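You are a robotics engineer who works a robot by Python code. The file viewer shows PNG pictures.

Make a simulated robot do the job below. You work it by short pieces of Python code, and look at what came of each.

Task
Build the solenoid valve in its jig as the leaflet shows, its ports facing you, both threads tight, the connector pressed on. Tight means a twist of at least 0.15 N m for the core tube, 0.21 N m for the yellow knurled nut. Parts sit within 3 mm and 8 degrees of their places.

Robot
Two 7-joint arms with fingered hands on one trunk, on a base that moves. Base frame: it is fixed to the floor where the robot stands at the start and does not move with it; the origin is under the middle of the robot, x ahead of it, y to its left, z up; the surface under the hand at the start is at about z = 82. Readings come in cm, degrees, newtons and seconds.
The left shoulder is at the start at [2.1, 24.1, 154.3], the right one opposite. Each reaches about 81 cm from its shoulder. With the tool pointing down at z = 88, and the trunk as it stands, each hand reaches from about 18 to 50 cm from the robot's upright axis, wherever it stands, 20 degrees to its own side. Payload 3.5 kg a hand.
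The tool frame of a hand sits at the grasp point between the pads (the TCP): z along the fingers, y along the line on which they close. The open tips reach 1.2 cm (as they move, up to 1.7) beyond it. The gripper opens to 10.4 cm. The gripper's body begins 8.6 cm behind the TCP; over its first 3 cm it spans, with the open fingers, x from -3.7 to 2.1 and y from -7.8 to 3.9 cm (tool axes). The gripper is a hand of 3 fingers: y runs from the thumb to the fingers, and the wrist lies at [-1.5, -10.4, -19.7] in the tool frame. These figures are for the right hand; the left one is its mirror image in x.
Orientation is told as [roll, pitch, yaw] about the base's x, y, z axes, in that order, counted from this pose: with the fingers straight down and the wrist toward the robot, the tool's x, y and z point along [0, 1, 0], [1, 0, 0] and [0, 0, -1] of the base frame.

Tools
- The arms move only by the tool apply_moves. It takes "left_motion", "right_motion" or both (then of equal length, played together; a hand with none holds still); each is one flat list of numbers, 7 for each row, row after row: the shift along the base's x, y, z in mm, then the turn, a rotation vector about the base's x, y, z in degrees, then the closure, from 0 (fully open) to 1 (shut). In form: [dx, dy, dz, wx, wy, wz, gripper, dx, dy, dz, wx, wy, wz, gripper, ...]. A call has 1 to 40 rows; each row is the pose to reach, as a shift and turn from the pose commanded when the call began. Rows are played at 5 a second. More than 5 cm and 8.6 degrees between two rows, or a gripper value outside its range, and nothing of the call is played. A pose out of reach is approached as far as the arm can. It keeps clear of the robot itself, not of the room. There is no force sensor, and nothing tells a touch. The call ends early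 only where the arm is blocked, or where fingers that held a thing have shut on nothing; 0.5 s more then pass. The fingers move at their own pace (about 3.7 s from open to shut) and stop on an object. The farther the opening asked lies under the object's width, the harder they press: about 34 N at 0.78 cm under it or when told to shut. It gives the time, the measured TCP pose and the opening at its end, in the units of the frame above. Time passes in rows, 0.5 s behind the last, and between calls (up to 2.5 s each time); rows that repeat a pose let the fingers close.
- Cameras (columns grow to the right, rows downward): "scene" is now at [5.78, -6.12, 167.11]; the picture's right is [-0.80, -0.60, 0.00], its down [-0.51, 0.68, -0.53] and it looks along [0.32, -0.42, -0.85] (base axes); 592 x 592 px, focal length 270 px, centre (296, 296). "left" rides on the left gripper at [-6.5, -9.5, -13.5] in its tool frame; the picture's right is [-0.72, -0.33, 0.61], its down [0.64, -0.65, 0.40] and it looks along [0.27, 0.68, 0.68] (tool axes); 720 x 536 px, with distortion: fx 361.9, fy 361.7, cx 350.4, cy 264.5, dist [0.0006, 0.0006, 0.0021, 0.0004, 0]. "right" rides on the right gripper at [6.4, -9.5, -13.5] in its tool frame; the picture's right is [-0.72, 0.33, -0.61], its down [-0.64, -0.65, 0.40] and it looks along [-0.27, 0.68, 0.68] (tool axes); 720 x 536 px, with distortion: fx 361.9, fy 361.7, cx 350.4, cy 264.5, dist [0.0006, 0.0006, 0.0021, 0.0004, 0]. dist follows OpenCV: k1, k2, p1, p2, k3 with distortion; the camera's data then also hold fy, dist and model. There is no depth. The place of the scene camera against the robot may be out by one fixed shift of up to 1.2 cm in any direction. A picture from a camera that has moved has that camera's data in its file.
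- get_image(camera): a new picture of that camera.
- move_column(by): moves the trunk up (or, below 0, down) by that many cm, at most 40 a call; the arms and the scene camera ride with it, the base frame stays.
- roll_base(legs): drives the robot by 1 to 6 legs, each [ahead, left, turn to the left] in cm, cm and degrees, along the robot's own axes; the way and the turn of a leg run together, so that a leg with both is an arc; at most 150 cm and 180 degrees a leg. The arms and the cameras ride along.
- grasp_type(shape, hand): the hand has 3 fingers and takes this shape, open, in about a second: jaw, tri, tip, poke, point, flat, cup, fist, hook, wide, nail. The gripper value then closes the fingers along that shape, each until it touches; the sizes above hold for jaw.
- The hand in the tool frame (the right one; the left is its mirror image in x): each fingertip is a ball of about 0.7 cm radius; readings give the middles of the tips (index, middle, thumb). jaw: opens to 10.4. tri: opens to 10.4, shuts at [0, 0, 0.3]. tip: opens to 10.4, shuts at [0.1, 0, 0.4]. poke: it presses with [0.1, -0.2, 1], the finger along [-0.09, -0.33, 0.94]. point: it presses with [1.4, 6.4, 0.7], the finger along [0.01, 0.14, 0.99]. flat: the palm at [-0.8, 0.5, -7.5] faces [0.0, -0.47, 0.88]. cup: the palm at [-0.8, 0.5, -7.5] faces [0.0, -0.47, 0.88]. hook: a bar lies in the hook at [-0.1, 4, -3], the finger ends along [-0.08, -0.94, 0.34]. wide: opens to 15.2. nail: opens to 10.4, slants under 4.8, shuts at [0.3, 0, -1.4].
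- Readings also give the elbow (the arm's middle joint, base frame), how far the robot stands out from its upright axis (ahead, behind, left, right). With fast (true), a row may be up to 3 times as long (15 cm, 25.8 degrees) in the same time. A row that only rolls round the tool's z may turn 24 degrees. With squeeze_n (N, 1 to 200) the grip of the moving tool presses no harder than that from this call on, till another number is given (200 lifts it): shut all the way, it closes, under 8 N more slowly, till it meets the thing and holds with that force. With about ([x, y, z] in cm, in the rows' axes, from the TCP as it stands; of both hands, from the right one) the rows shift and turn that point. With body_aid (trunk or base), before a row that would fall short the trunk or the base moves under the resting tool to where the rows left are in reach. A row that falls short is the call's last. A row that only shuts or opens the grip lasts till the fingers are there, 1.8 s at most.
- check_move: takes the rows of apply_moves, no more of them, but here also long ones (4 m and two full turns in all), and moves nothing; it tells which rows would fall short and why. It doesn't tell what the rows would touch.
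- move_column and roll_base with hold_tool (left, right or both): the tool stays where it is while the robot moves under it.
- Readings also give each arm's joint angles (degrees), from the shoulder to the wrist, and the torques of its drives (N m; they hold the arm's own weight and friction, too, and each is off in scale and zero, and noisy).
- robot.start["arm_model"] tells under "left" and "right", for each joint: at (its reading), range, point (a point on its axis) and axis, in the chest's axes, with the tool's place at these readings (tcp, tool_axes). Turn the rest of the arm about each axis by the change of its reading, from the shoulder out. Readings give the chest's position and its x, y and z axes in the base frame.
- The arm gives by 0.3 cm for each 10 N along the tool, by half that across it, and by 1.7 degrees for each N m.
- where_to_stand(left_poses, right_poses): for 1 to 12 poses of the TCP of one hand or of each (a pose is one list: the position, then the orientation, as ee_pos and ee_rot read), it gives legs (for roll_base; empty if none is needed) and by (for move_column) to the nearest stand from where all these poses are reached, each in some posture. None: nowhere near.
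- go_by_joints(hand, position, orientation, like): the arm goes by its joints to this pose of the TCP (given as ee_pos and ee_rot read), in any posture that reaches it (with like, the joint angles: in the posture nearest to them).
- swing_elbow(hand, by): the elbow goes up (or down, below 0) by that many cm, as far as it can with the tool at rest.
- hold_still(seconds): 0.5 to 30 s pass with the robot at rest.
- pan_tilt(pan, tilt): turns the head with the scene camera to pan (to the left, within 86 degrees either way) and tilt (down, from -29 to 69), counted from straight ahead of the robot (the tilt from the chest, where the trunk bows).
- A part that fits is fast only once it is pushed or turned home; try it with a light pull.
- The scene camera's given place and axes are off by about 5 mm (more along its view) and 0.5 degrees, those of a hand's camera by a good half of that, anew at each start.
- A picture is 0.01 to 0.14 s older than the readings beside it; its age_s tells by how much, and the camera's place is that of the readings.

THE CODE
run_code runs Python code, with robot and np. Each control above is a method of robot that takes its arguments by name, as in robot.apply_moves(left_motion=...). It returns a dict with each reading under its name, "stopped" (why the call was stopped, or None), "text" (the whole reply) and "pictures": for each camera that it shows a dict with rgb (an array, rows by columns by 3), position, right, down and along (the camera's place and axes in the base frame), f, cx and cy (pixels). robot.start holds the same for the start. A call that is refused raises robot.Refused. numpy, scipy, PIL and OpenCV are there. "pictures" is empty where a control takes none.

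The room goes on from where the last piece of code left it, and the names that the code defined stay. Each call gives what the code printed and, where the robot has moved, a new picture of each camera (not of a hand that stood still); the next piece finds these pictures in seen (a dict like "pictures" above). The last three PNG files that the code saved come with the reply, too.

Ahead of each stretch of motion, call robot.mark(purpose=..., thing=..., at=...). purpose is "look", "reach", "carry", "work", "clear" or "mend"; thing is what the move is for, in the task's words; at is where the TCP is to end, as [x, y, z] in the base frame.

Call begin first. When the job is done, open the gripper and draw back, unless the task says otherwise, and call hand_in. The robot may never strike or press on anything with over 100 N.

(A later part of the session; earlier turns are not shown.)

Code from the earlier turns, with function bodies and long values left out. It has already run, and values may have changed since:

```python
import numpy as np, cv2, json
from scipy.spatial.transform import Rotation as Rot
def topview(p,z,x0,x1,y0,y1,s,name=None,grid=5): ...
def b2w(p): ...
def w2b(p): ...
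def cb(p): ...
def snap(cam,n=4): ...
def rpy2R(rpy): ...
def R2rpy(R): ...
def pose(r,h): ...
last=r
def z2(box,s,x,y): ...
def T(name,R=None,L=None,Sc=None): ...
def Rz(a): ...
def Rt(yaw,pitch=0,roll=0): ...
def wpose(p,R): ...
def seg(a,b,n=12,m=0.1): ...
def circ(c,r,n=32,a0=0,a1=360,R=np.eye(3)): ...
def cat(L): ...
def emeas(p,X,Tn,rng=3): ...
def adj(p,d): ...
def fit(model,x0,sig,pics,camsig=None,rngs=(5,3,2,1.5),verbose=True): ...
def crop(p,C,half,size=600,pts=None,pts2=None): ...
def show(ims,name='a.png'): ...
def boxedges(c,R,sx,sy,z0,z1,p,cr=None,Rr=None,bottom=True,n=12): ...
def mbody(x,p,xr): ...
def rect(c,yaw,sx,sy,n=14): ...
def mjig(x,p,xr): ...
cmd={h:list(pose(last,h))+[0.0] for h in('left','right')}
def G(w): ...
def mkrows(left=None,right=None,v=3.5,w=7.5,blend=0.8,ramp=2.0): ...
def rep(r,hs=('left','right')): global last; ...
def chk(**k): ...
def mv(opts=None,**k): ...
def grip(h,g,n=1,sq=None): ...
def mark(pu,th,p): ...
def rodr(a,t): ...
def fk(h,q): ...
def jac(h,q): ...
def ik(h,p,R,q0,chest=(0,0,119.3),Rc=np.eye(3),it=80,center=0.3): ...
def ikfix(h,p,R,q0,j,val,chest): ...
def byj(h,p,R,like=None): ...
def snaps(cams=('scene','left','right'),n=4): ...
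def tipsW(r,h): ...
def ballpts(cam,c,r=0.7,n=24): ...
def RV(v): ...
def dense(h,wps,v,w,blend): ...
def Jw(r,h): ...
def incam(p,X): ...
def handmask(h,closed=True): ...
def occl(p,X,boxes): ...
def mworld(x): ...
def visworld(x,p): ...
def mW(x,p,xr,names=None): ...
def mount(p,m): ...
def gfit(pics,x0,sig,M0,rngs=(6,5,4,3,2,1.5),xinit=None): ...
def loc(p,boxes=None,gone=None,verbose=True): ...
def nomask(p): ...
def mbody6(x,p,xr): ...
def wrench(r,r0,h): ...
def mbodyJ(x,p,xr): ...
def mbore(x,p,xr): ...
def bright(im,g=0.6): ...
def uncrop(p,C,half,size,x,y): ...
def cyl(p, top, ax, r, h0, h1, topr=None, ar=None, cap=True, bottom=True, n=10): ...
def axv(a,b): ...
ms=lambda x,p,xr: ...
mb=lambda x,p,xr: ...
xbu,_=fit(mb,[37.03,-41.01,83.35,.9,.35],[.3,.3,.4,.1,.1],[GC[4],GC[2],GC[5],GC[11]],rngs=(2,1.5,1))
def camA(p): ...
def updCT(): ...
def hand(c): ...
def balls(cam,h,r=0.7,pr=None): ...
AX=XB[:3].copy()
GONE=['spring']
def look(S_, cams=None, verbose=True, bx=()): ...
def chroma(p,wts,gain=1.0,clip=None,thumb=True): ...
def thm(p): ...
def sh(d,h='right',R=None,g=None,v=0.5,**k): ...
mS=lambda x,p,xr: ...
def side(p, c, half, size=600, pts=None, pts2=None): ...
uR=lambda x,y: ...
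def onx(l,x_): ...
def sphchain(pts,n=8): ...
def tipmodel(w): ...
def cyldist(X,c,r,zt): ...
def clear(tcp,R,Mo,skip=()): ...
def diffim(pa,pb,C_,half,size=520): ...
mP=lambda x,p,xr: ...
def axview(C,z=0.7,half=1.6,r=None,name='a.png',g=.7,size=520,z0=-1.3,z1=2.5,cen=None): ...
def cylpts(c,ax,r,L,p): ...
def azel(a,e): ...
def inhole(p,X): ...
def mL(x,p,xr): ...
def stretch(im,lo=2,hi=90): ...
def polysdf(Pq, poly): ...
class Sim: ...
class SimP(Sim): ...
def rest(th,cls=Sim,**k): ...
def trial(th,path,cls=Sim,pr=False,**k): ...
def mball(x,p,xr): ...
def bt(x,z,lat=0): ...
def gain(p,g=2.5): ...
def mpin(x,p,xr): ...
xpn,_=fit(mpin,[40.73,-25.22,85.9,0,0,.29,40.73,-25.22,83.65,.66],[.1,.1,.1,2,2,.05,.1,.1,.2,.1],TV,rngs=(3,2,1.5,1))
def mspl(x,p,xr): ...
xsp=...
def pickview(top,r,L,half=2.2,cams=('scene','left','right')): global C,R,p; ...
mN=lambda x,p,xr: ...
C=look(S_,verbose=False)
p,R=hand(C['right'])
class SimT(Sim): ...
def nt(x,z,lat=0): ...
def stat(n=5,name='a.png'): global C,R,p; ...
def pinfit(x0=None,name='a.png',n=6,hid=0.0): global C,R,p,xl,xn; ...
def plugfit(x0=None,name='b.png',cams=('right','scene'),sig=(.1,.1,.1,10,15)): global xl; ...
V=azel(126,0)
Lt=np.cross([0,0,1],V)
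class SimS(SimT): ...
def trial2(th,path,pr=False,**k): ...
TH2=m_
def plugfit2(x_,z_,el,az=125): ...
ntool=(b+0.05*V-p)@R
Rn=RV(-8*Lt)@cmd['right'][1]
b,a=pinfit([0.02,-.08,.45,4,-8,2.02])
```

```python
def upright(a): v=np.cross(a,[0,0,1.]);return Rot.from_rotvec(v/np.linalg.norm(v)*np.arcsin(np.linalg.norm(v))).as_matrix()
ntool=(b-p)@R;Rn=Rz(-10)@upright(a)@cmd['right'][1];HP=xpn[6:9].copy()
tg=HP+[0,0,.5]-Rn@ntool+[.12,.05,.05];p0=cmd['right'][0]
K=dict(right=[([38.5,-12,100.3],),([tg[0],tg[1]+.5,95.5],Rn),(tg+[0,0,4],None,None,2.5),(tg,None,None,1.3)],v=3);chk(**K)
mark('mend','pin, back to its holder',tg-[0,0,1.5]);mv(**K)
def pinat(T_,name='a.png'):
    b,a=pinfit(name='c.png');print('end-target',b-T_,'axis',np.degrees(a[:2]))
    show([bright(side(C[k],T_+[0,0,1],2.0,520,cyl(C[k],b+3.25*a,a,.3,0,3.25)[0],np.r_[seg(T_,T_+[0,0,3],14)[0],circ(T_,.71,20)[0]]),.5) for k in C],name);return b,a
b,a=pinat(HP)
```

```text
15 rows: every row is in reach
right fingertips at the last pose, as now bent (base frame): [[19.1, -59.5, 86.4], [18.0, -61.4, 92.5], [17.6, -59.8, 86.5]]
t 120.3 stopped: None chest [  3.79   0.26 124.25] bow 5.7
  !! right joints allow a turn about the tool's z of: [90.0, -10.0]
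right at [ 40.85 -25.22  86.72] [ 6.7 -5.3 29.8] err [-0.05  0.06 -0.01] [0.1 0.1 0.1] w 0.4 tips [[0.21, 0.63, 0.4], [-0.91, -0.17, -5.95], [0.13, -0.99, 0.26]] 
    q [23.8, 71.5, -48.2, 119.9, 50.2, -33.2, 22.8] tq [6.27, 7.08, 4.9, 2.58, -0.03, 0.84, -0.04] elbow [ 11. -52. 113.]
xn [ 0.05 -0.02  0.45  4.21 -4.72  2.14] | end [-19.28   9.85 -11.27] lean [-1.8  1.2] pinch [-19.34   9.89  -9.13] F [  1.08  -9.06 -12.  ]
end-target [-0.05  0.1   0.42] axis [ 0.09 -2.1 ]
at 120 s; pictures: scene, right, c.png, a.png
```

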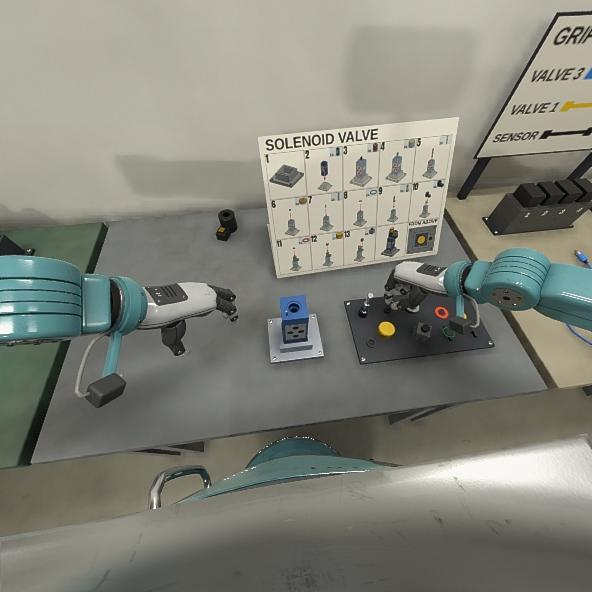

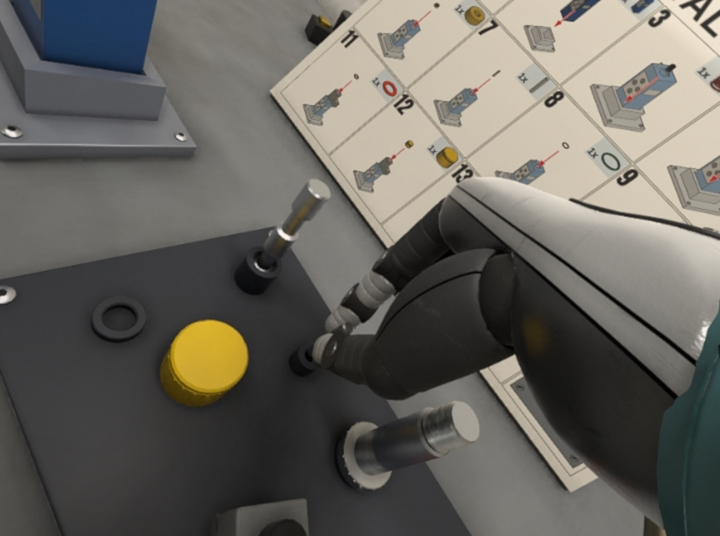

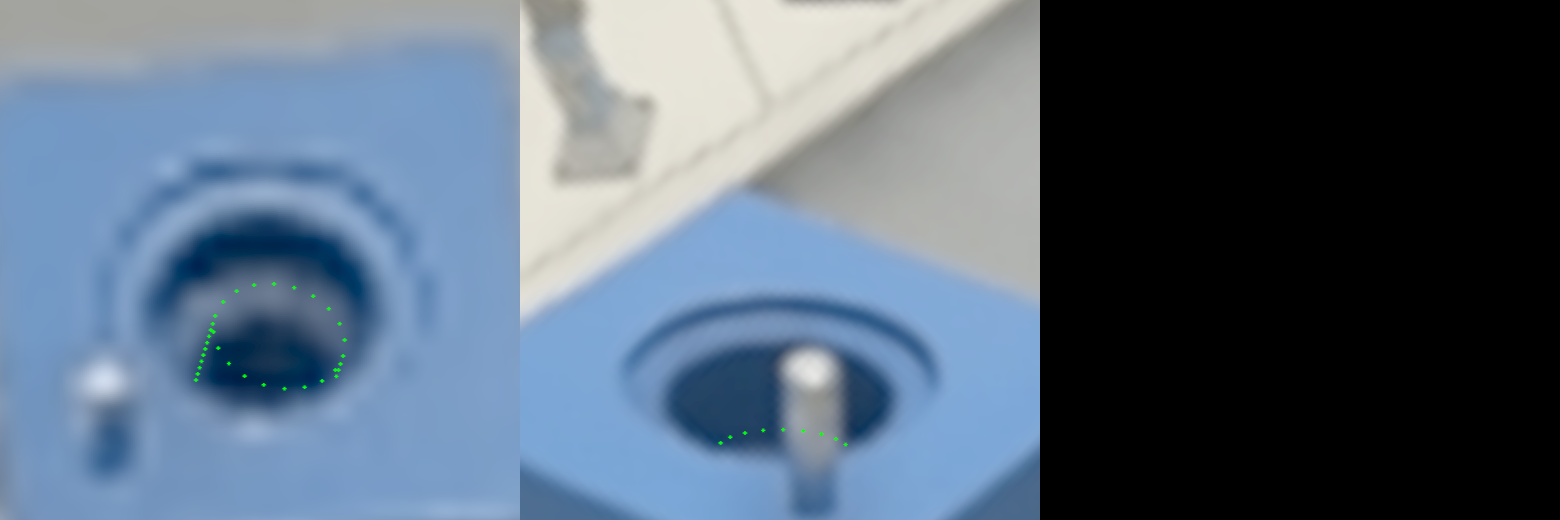

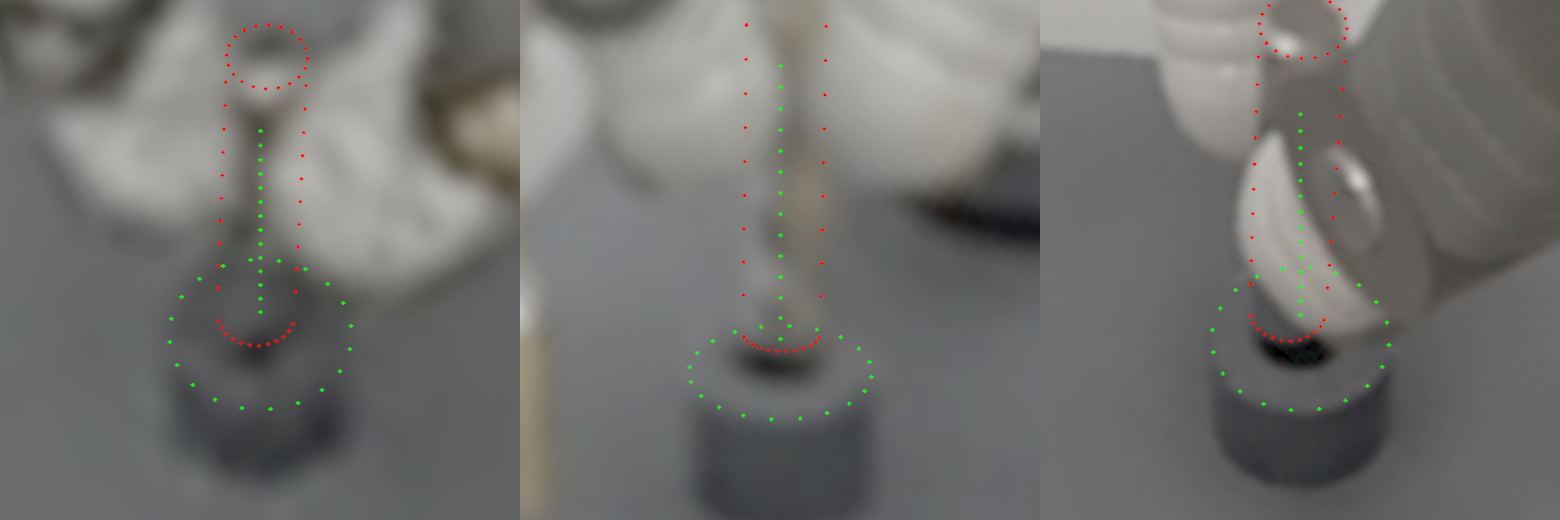

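```python
r0=last;p0=cmd['right'][0]
mv(right=[(p0+[.05,-.08,-.2],None,None,.15),(p0+[.05,-.05,-1.2],None,None,.3)],blend=.3);print(wrench(last,r0,'right'))
b,a=pinat(HP)
```

```text
t 122.0 stopped: None chest [  3.78   0.26 124.26] bow 5.7
  !! right joints allow a turn about the tool's z of: [100.0, -10.0]
right at [ 40.94 -25.37  85.56] [ 6.7 -5.2 29.9] err [-0.01 -0.05  0.03] [0.  0.2 0.2] w 0.4 tips [[0.21, 0.63, 0.4], [-0.91, -0.17, -5.95], [0.13, -0.99, 0.26]] 
    q [23.2, 70.1, -48.8, 117.9, 49.6, -32.2, 21.9] tq [5.73, 6.32, 5.13, 2.24, -0.1, 0.86, -0.1] elbow [ 12. -51. 113.]
[-1.7 -0.9  2.4]
xn [ 0.05  0.08  0.45  1.74 -1.27  2.22] | end [-19.28   9.55 -12.54] lean [-5.  4.] pinch [-19.48   9.7  -10.34] F [0.27 1.9  2.4 ]
end-target [ 0.19  0.27 -0.85] axis [-0.29 -6.39]
at 122 s; pictures: scene, right, c.png, a.png
```

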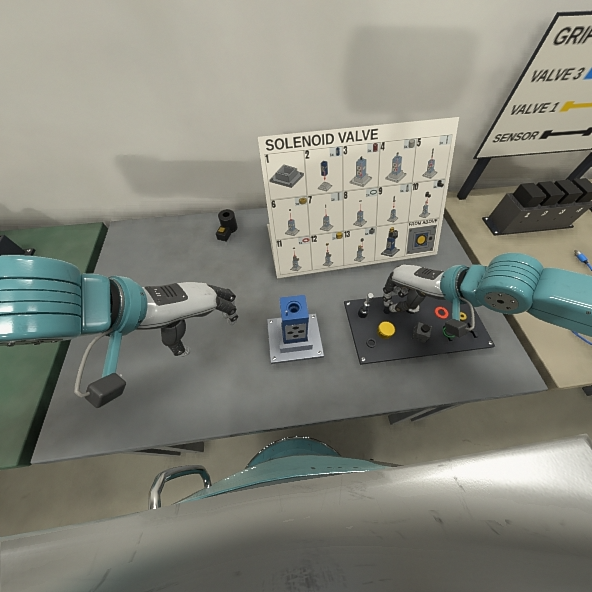

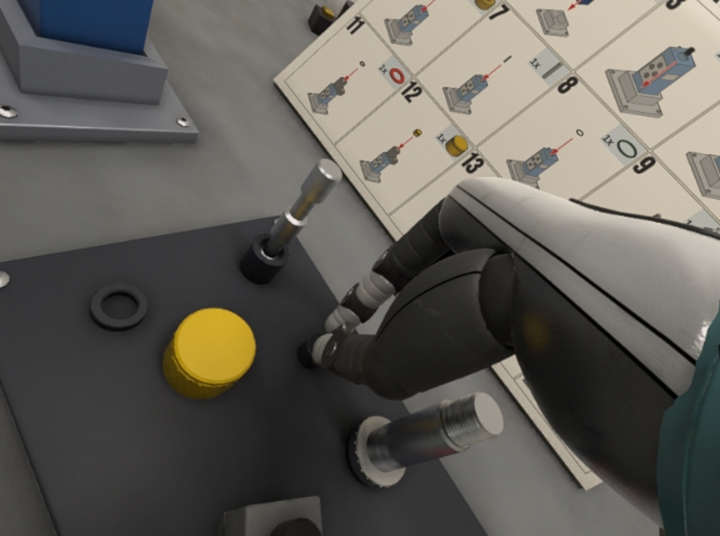

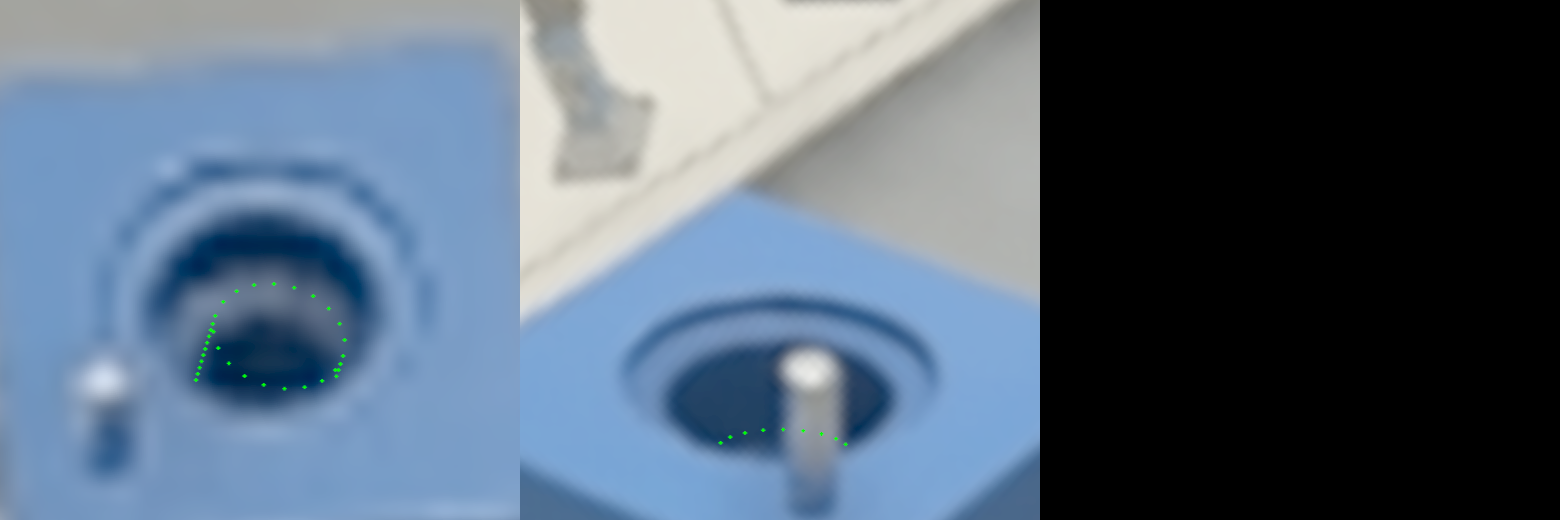

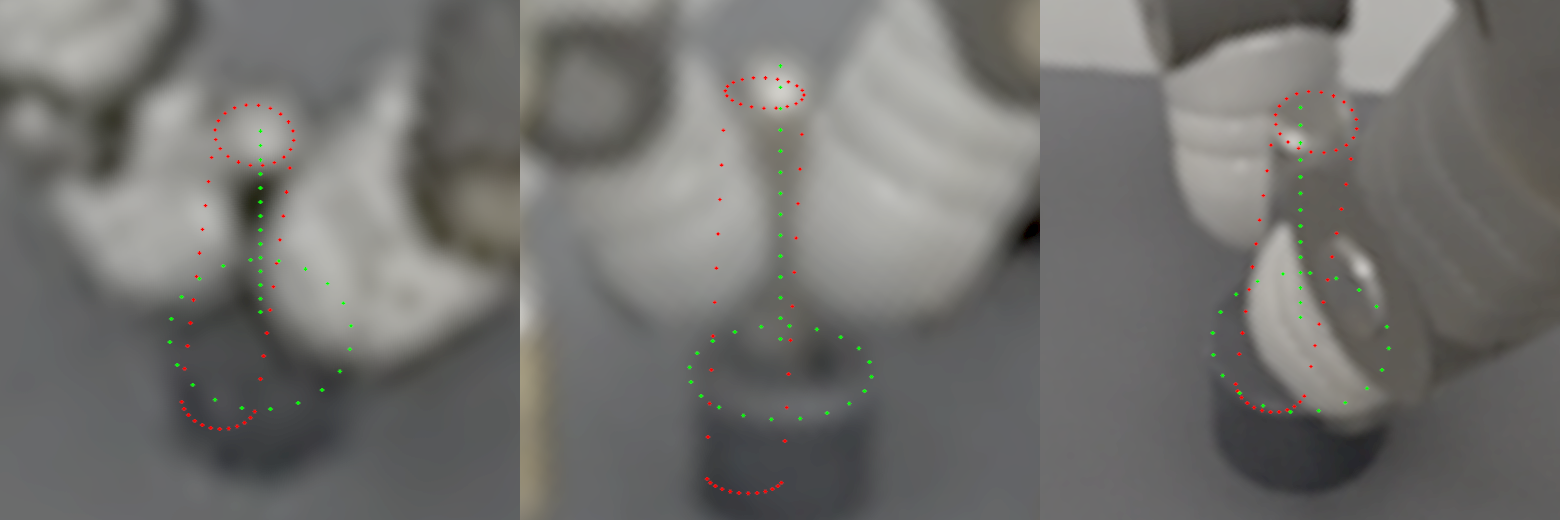

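```python
grip('right',G(2.6));GONE.remove('pin')
sp=xsp[:3].copy();p0=cmd['right'][0];tg=np.array([sp[0]+.05,sp[1],90.3])
K=dict(right=[(p0+[0,0,6.5],None,None,2),([tg[0],tg[1]-1,92.8],Rt(35)),(tg,Rt(35),None,1.2)],v=2.5);chk(**K)
mark('reach','spool',tg);mv(**K)
pickview(sp,.6,1.5)
print(fit(lambda x,q,xr:cyl(q,x[:3],axv(x[3],x[4]),.294,0,1.9,bottom=False),xpn[:5],[.1,.1,.2,3,3],[gain(C['right']),gain(C['left'])],rngs=(3,2,1.5,1),verbose=False)[0],xpn[:5])
```

```text
t 123.8 stopped: None chest [  3.78   0.26 124.26] bow 5.7
  !! right joints allow a turn about the tool's z of: [100.0, -10.0]
right at [ 40.95 -25.37  85.57] [ 6.7 -5.2 29.9] err [ 0.   -0.04  0.04] [0.  0.2 0.2] w 2.69 tips [[-0.03, 2.08, 0.4], [-0.83, -0.48, -4.86], [-0.01, -2.07, 0.28]] 
    q [23.2, 70.1, -48.8, 117.9, 49.5, -32.2, 21.9] tq [5.92, 6.78, 5.19, 2.48, -0.03, 0.76, -0.13] elbow [ 12. -51. 113.]
10 rows: every row is in reach
right fingertips at the last pose, as now bent (base frame): [[22.6, -54.2, 89.9], [20.5, -55.5, 95.1], [18.6, -55.0, 90.0]]
t 126.2 stopped: None chest [  3.77   0.26 124.26] bow 5.7
  !! right joints allow a turn about the tool's z of: [70.0, -210.0]
right at [ 40.59 -19.76  90.4 ] [ 0.1  0.3 34.9] err [-0.19 -0.12  0.1 ] [-0.1  0.3 -0.1] w 2.69 tips [[-0.03, 2.08, 0.4], [-0.84, -0.33, -4.71], [-0.01, -2.07, 0.28]] 
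    q [33.8, 60.5, -49.2, 128.0, 44.4, -59.0, 25.5] tq [6.53, 5.04, 4.85, 2.58, -0.16, 0.77, -0.16] elbow [ 16. -49. 110.]
hand [ 40.62 -19.78  90.31] [ 0.02  0.16 34.85] top in tool [ 0.05  0.18 -0.19]
[ 40.76 -25.23  85.93  -0.12  -0.37] [ 40.72 -25.24  85.9   -0.33   0.13]
at 126 s; pictures: scene, right, a.png
```

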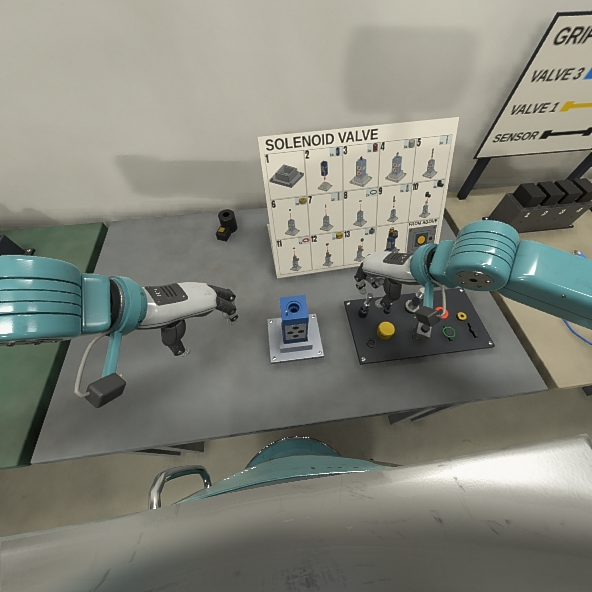

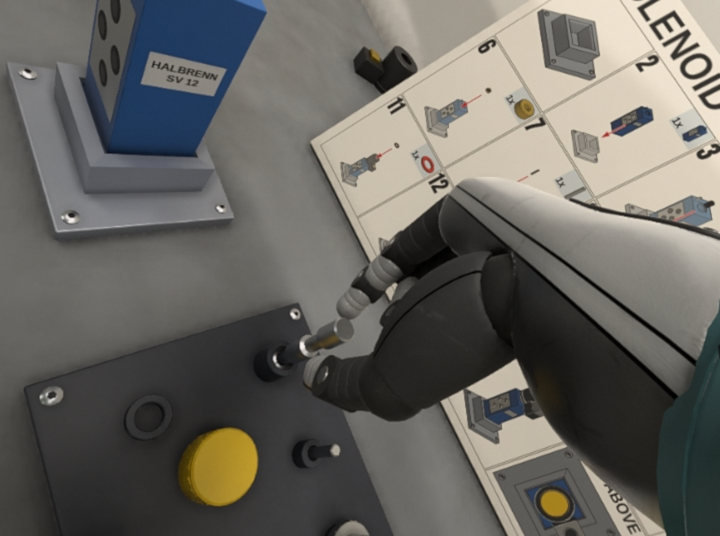

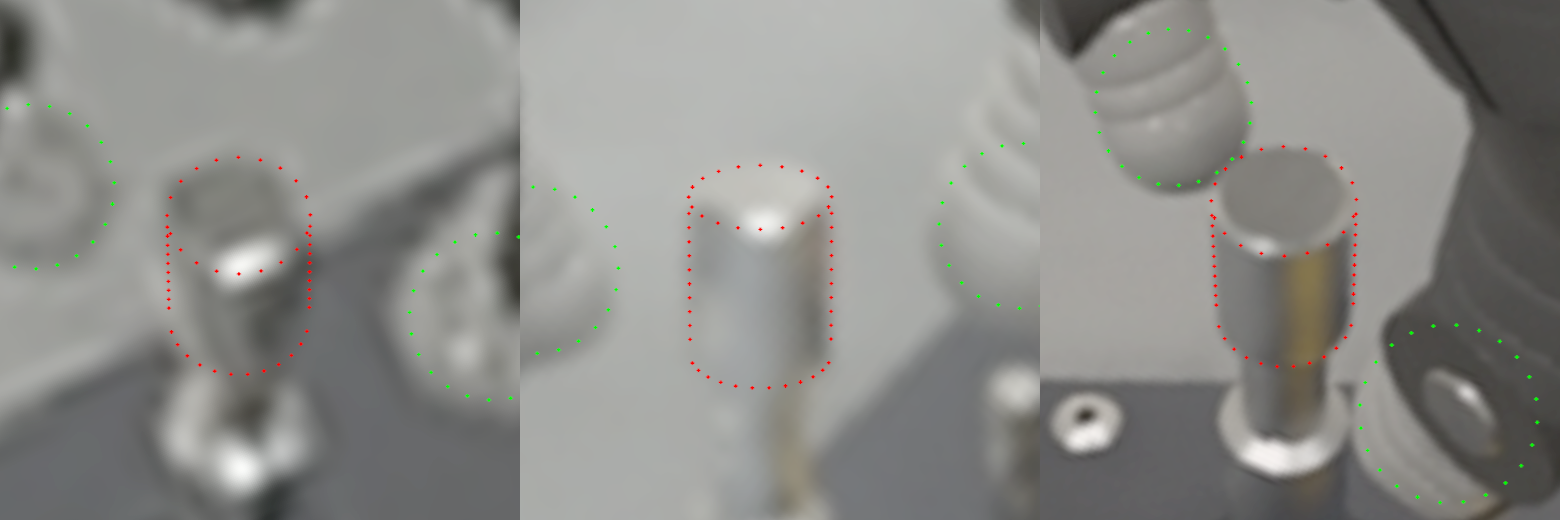

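```python
sh(Rt(35)@[0.03,0.13,0])
grip('right',1.0,2,sq=8)
p0=cmd['right'][0];tg=AX+[.15,-.03,8.2]
K=dict(right=[(p0+[0,0,3.2],None,None,.9),(p0+[0,0,9],None,None,2.2),([38.8,-11,104.8],Rt(42)),(tg+[0,-.3,.9],Rt(45),None,1.8),(tg,None,None,.7)],v=2.4,ramp=2.5);chk(**K)
mark('carry','spool',AX+[0,0,1.6]);mv(**K);GONE.append('spool')
def spoolfit(x0=None,low=7.9):
    global C,p,R,xq
    S_=snaps(n=5);C=look(S_,verbose=False);p,R=hand(C['right'])
    def geo(x): return p+R@x[:3],R@RV([x[3],x[4],0])@[0,0,-1.]
    def m(x,q,xr):
        t,a=geo(x);return cat([cyl(q,t,a,.597,0,1.5,n=6),cyl(q,t,a,.597,3.25,4.7,cap=False),cyl(q,t,a,.597,6.45,x[5],cap=False)])
    xq,_=fit(m,xq if x0 is None else x0,[.08,.08,.1,2,2,.1],[C['left'],C['scene'],thm(C['right'])],rngs=(4,3,2,1.5,1))
    t,a=geo(xq);b=t-a*xq[5];print('top',t-AX,'bottom',b-AX,'axis',np.degrees(a[:2]))
    show([bright(side(C[k],b+[0,0,2.6],4.2,520,m(xq,C[k],xq)[0],np.r_[seg(AX-[0,0,1],AX+[0,0,8],24)[0],circ(AX,1.31)[0]]),.6) for k in C])
    show([bright(side(C[k],AX+[0,0,.8],1.8,520,m(xq,C[k],xq)[0],np.r_[seg(AX-[0,0,1],AX+[0,0,8],24)[0],circ(AX,1.31)[0]]),.6) for k in C],'b.png')
    return t,b,a
t,b,a=spoolfit([.02,.03,-.19,0,0,7.9])
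```

```text
t 126.6 stopped: None chest [  3.78   0.26 124.26] bow 5.7
  !! right joints allow a turn about the tool's z of: [70.0, -210.0]
right at [ 40.78 -19.67  90.35] [ 0.1  0.3 35. ] err [-0.09 -0.13  0.05] [-0.1  0.3 -0. ] w 2.69 tips [[-0.03, 2.08, 0.4], [-0.84, -0.33, -4.71], [-0.01, -2.07, 0.28]] 
    q [34.0, 60.2, -49.2, 127.8, 44.4, -59.1, 25.4] tq [7.57, 4.09, 4.8, 2.31, -0.17, 0.54, -0.16] elbow [ 16. -49. 110.]
t 128.6 stopped: None chest [  3.78   0.26 124.26] bow 5.7
  !! right joints allow a turn about the tool's z of: [70.0, -210.0]
right at [ 40.79 -19.68  90.33] [ 0.1  0.3 34.9] err [-0.09 -0.13  0.03] [-0.1  0.3 -0.1] w 0.81 tips [[0.12, 0.78, 0.38], [-0.93, -0.3, -5.48], [0.0, -1.41, 0.32]] 
    q [34.0, 60.2, -49.3, 127.8, 44.3, -59.1, 25.4] tq [7.02, 4.29, 5.02, 2.64, -0.15, 0.64, -0.11] elbow [ 16. -49. 110.]
19 rows: every row is in reach
right fingertips at the last pose, as now bent (base frame): [[24.6, -38.2, 103.2], [24.0, -39.7, 109.1], [22.7, -39.2, 103.3]]
t 132.7 stopped: None chest [  3.78   0.26 124.26] bow 5.7
  !! right joints allow a turn about the tool's z of: [110.0, -220.0]
right at [ 37.48  -3.87 103.75] [ 0.1  0.2 44.7] err [ 0.01 -0.08  0.18] [-0.1  0.2 -0.3] w 0.82 tips [[0.03, 0.76, 0.4], [-0.89, -0.22, -5.93], [0.09, -1.29, 0.34]] 
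    q [61.3, 30.1, -56.1, 134.6, 50.9, -93.2, 40.0] tq [9.55, -0.82, 4.8, 1.84, -0.36, 0.64, -0.1] elbow [ 29. -37. 110.]
x [0.14, -0.185, -0.311, -0.921, -0.368, 7.858] sd [0.011, 0.011, 0.011, 0.126, 0.137, 0.03]
  cam 0 [ 0.  0. -0.  0.  0.  0.] inl 80/108 rms 0.31
  cam 1 [ 0.  0.  0.  0. -0.  0.] inl 87/108 rms 0.39
  cam 2 [ 0. -0.  0. -0. -0. -0.] inl 71/108 rms 0.20
top [-0.18 -0.04  8.5 ] bottom [-0.08 -0.02  0.65] axis [-0.78 -0.15]
at 133 s; pictures: scene, right, a.png, b.png
```

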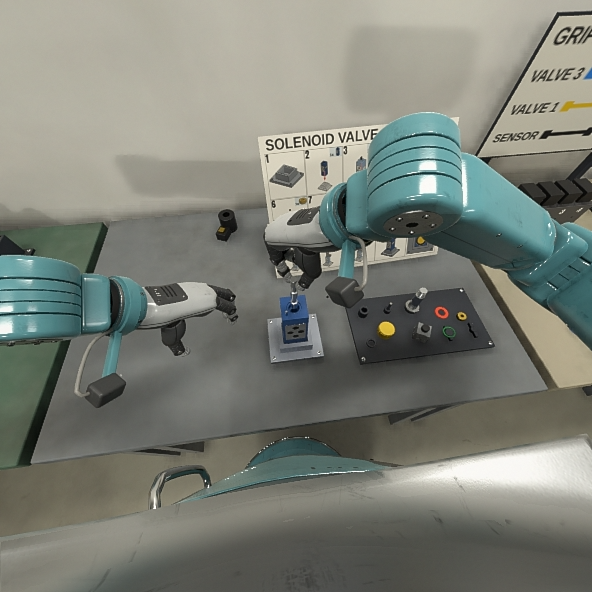

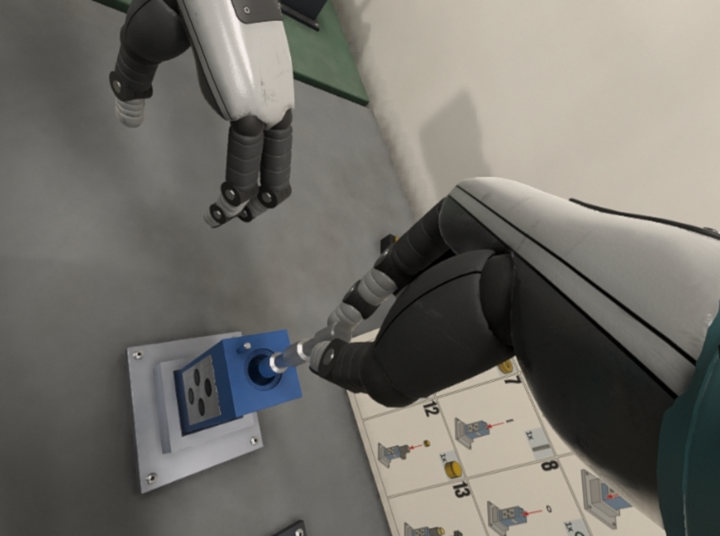

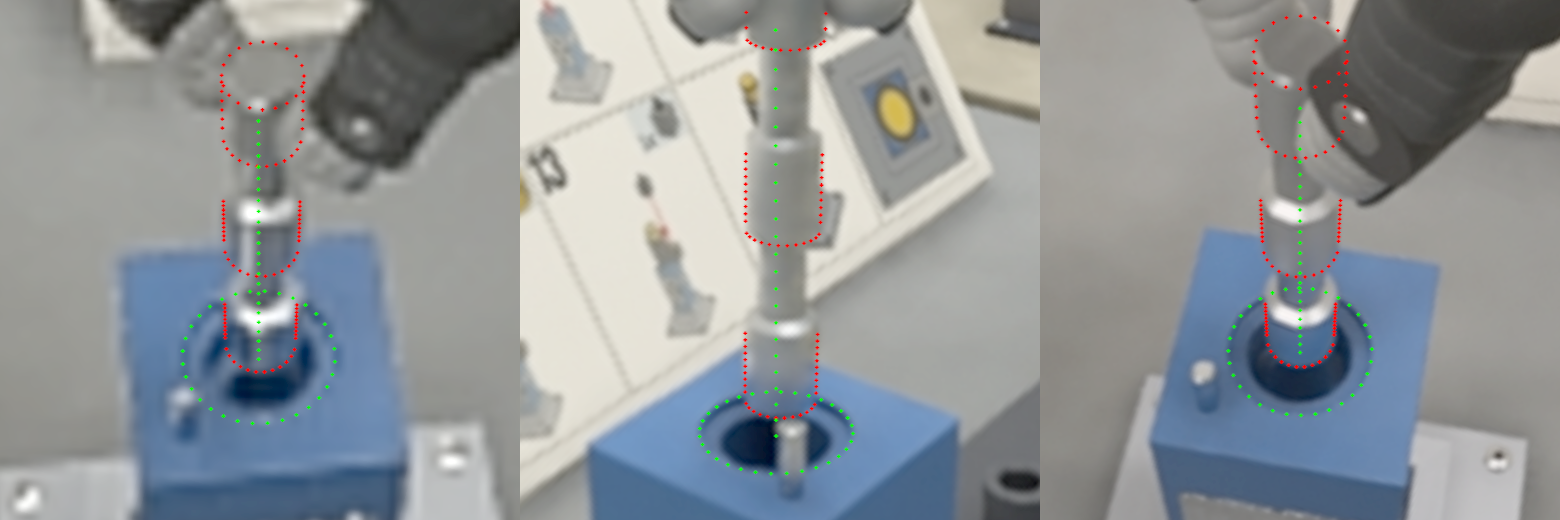

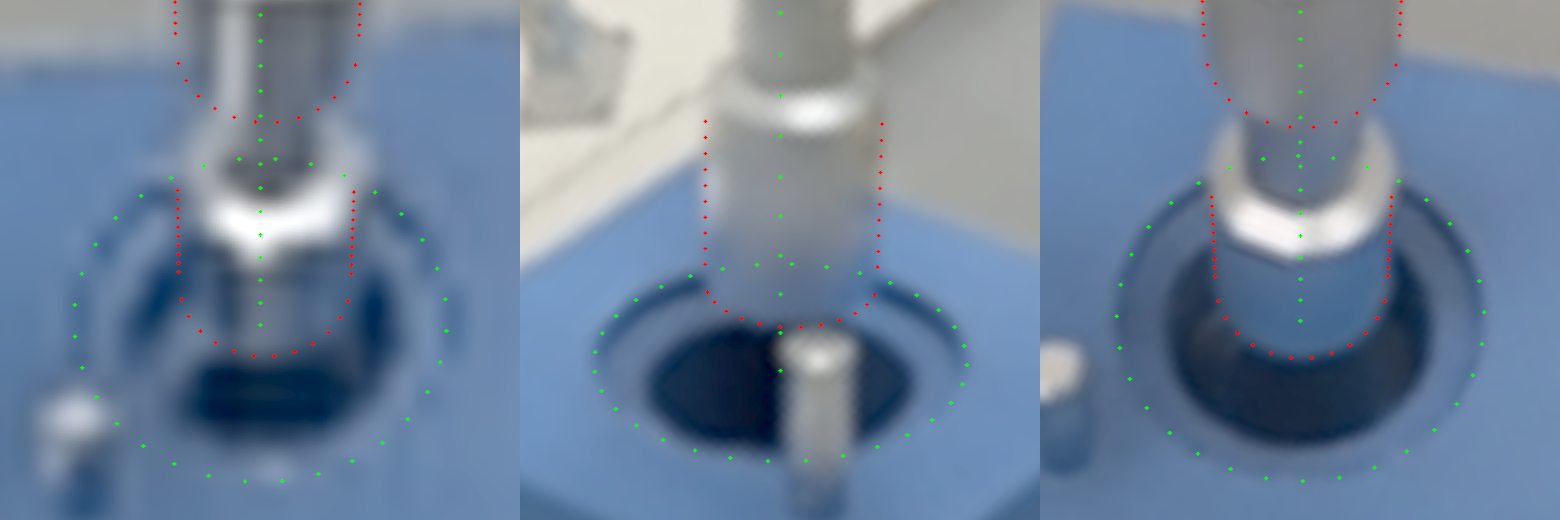

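```python
r0=last;p0=cmd['right'][0]
mv(right=[(p0+[.07,.02,-1.2],None,None,.6),(p0+[.09,.03,-2.7],None,None,.35)],blend=.5);print(wrench(last,r0,'right'))
S_=snaps();C=look(S_,verbose=False);p,R=hand(C['right']);print('top',p+R@xq[:3]-AX)
axview(C,z=2.8,half=3.8,r=.6,z1=6)
```

```text
t 134.7 stopped: None chest [  3.78   0.26 124.26] bow 5.7
  !! right joints allow a turn about the tool's z of: [110.0, -220.0]
right at [ 37.52  -3.82 100.86] [ 0.1  0.2 44.7] err [-0.03 -0.06 -0.01] [-0.1  0.2 -0.3] w 0.82 tips [[0.03, 0.76, 0.4], [-0.89, -0.22, -5.93], [0.09, -1.29, 0.34]] 
    q [57.6, 31.4, -58.6, 134.0, 46.4, -89.6, 38.6] tq [9.27, 0.01, 4.86, 1.69, -0.35, 0.69, -0.15] elbow [ 28. -37. 108.]
[-0.3 -0.2  0.6]
top [-0.14 -0.02  5.69]
at 135 s; pictures: scene, right, a.png
```

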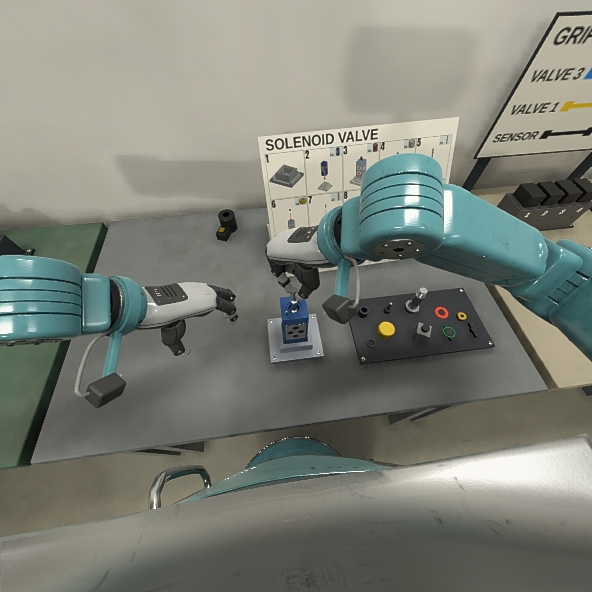

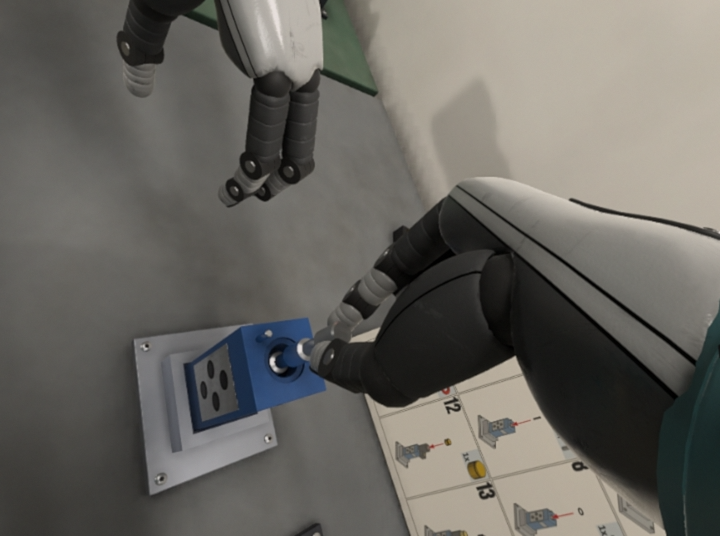

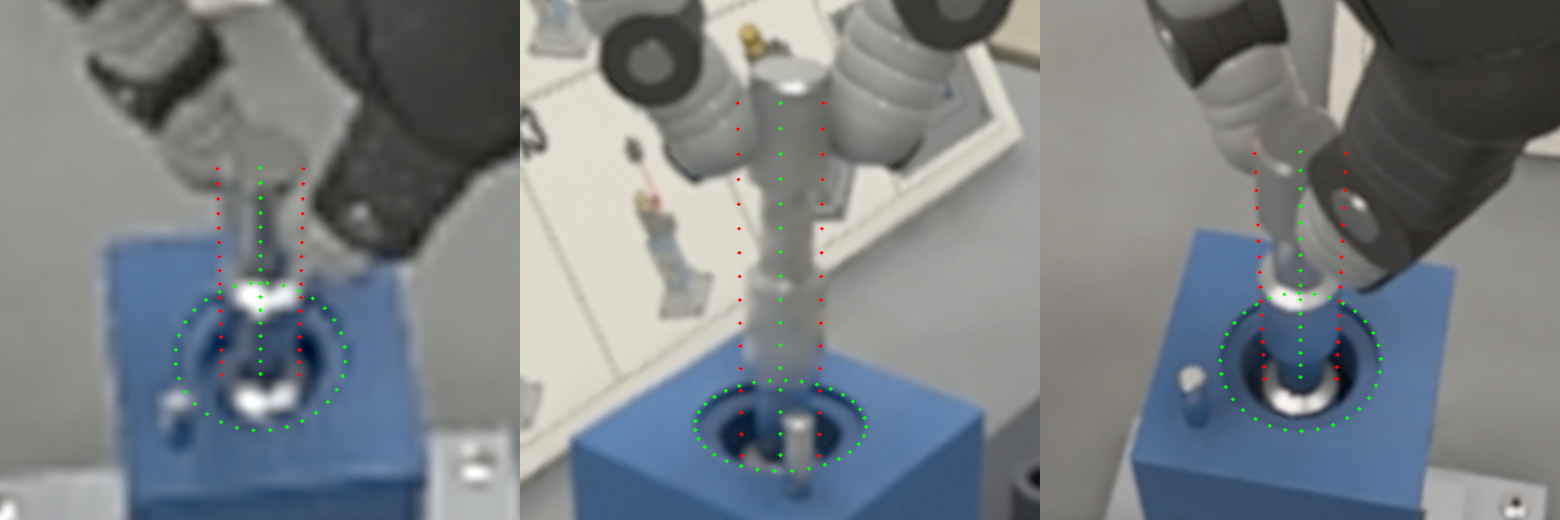

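```python
r0=last;p0=cmd['right'][0]
mv(right=[(p0+[.12,.03,-1.0],None,None,.5),(p0+[.12,.03,-3.85],None,None,.5)],blend=.5);F=wrench(last,r0,'right');print(F)
S_=snaps();C=look(S_,verbose=False);p,R=hand(C['right']);print('top',p+R@xq[:3]-AX)
axview(C,z=1,half=2.2,r=.6,z1=2.5,name='b.png')
if F[2]<2.5 and p[2]<97.15:
    grip('right',G(2.9))
    S_=snaps();C=look(S_,verbose=False)
    xt,_=fit(lambda x,q,xr:tuple(v[inhole(q,circ(AX+[0,0,xr[0]],.57)[0])] for v in circ(AX+[0,0,x[0]],.57)),[-1.2],[.3],[C['right'],C['scene']],rngs=(3,2,1.5))
    show([bright(side(C[k],AX+[0,0,-.5],1.6,520,circ(AX+[0,0,xt[0]],.57,16)[0]),.6) for k in C])
```

```text
t 136.9 stopped: None chest [  3.66   0.04 124.35] bow 5.7
  !! right joints allow a turn about the tool's z of: [40.0, -220.0]
right at [37.46 -3.7  97.15] [ 0.1  0.2 44.7] err [-0.21  0.03  0.13] [-0.1  0.2 -0.3] w 0.82 tips [[0.03, 0.76, 0.4], [-0.89, -0.22, -5.93], [0.09, -1.29, 0.34]] 
    q [53.3, 33.3, -62.6, 132.1, 40.6, -83.6, 37.2] tq [9.1, 0.27, 4.59, 2.74, -0.29, 0.63, -0.07] elbow [ 27. -38. 107.]
[ 1.6  1.3 -2.8]
top [-0.07 -0.03  1.88]
t 138.6 stopped: None chest [  3.66   0.04 124.35] bow 5.7
  !! right joints allow a turn about the tool's z of: [40.0, -220.0]
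right at [37.74 -3.83 97.19] [ 0.1  0.2 44.7] err [ 0.06 -0.1   0.17] [-0.1  0.2 -0.3] w 2.82 tips [[0.04, 2.11, 0.37], [-0.84, -0.44, -4.82], [0.01, -2.26, 0.31]] 
    q [53.3, 33.3, -62.5, 131.9, 40.7, -83.5, 37.0] tq [8.93, -0.54, 4.76, 2.44, -0.28, 0.58, -0.12] elbow [ 27. -38. 108.]
x [-1.317] sd [0.021]
  cam 0 [-0. -0. -0. -0.  0. -0.] inl 11/15 rms 0.20
  cam 1 [ 0. -0.  0. -0. -0. -0.] inl 18/18 rms 0.53
at 139 s; pictures: scene, right, b.png, a.png
```

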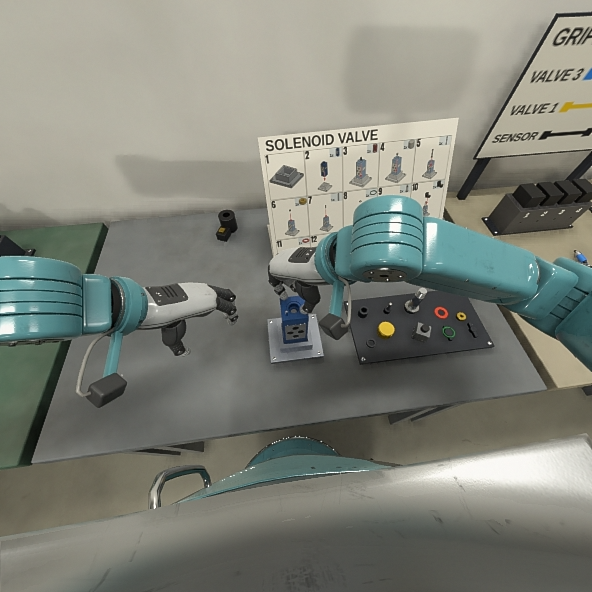

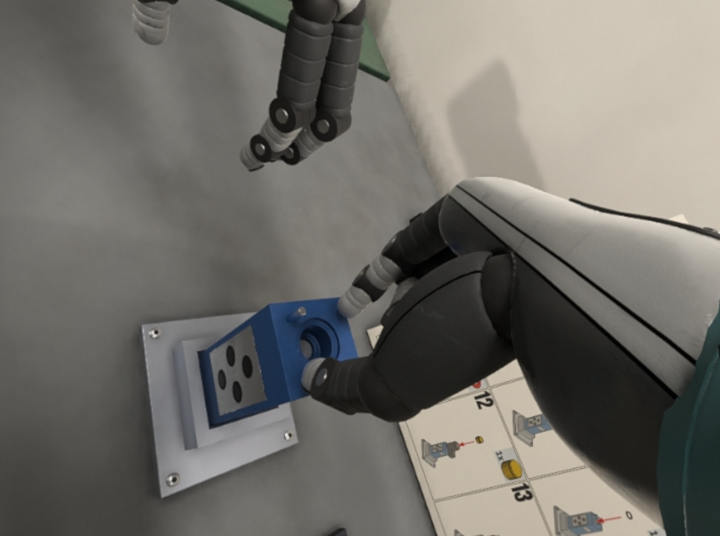

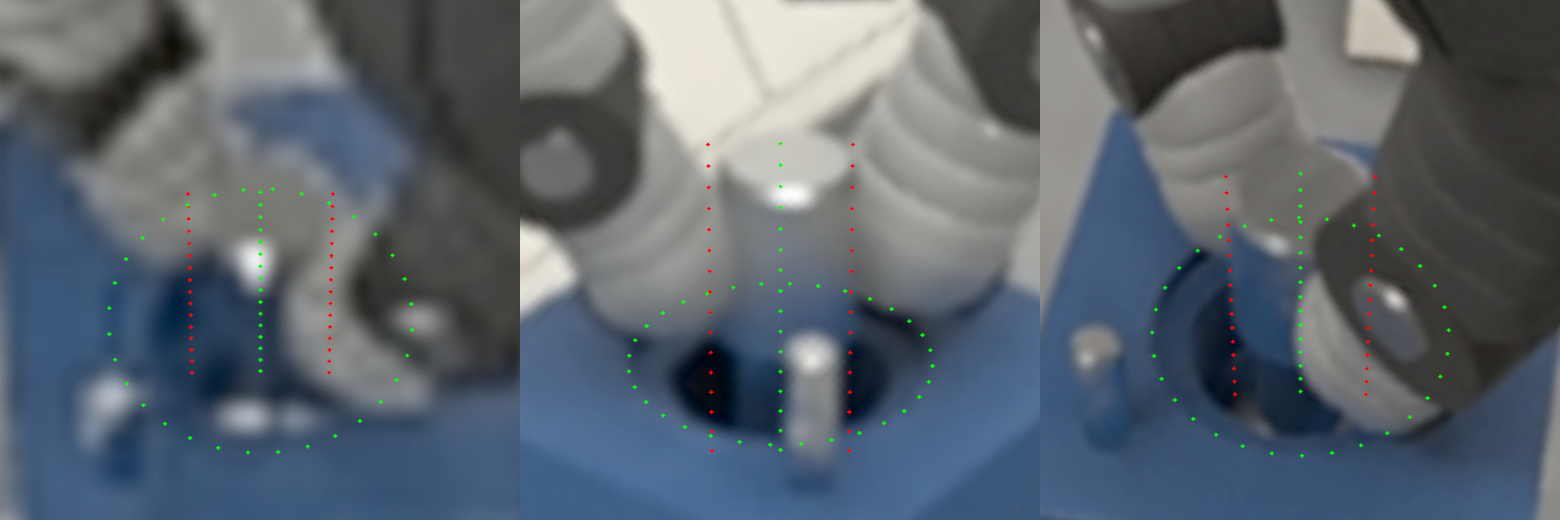

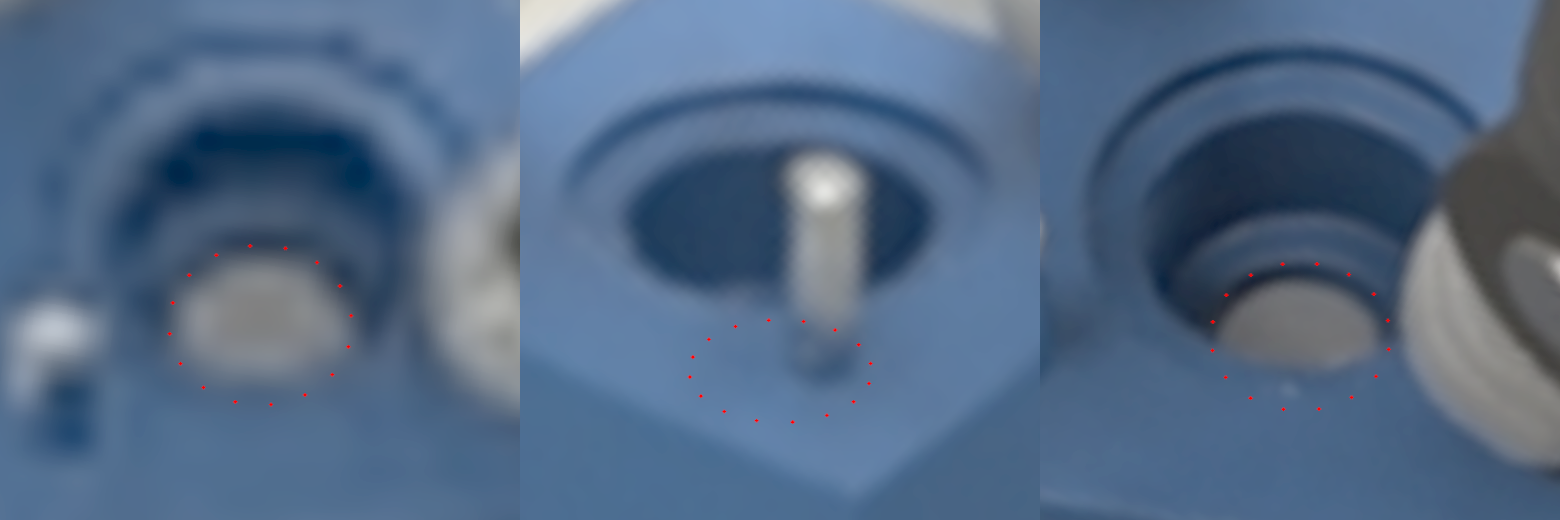

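```python
bu=xbu[:3].copy()
mark('reach','yellow bush',[bu[0],bu[1],83.3])
sh([0,-1,2.2],v=1.5)
r=robot.grasp_type(shape='nail',hand='right');cmd['right'][2]=0.0;rep(r,['right'])
K=dict(right=[([37,-20,98],None,G(7.5)),([bu[0],bu[1]+2,93.5],None,G(4)),([bu[0],bu[1],86],Rt(45),G(3.0),2)]);chk(**K);mv(**K)
S_=snaps(n=6);C=look(S_,verbose=False);p,R=hand(C['right']);print('hand',p,R2rpy(R),'top in tool',(bu-p)@R)
show([bright(side(C[k],p+[0,0,.3],4.5,520,cyl(C[k],bu,[0,0,1],.89,0,.8)[0],balls(C[k],'right',pr=(p,R))),.6) for k in C])
```

```text
t 139.9 stopped: None chest [  3.66   0.04 124.35] bow 5.7
  !! right joints allow a turn about the tool's z of: [40.0, -220.0]
right at [37.63 -4.7  99.32] [ 0.1  0.1 44.7] err [-0.05  0.03  0.1 ] [ 0.   0.1 -0.3] w 2.82 tips [[0.04, 2.11, 0.37], [-0.84, -0.44, -4.82], [0.01, -2.26, 0.31]] 
    q [55.4, 34.6, -59.9, 133.9, 44.8, -85.6, 37.2] tq [9.39, -0.66, 4.93, 1.91, -0.2, 0.53, -0.11] elbow [ 27. -39. 108.]
t 140.8 stopped: None chest [  3.66   0.04 124.35] bow 5.7
right at [37.62 -4.69 99.33] [ 0.1  0.2 44.7] err [-0.05  0.04  0.11] [-0.1  0.2 -0.3] w 9.7 tips [[-0.07, 5.83, 0.22], [-0.84, -0.44, -4.82], [0.03, -5.9, 0.2]] 
    q [55.5, 34.5, -59.9, 133.9, 44.8, -85.7, 37.2] tq [8.99, -0.14, 4.75, 2.09, -0.28, 0.59, -0.1] elbow [ 27. -39. 108.]
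17 rows: every row is in reach
right fingertips at the last pose, as now bent (base frame): [[14.1, -70.5, 85.8], [8.6, -73.6, 90.8], [3.2, -74.8, 85.8]]
t 144.9 stopped: None chest [  3.65   0.03 124.35] bow 5.7
  !! right joints allow a turn about the tool's z of: [0.0, -160.0]
right at [ 37.06 -41.09  85.88] [ 0.1  0.2 44.8] err [ 0.03 -0.08 -0.12] [-0.1  0.2 -0.2] w 2.96 tips [[0.18, 2.08, -1.37], [-0.84, -0.44, -4.82], [0.24, -2.37, -1.45]] 
    q [28.4, 89.4, -59.4, 104.2, 116.7, -25.8, -56.3] tq [4.96, 9.1, 5.19, 0.63, 0.21, 0.32, -0.13] elbow [  9. -54. 122.]
hand [ 37.   -41.11  85.88] [ 0.06  0.15 44.74] top in tool [0.05 0.1  2.53]
at 145 s; pictures: scene, right, a.png
```

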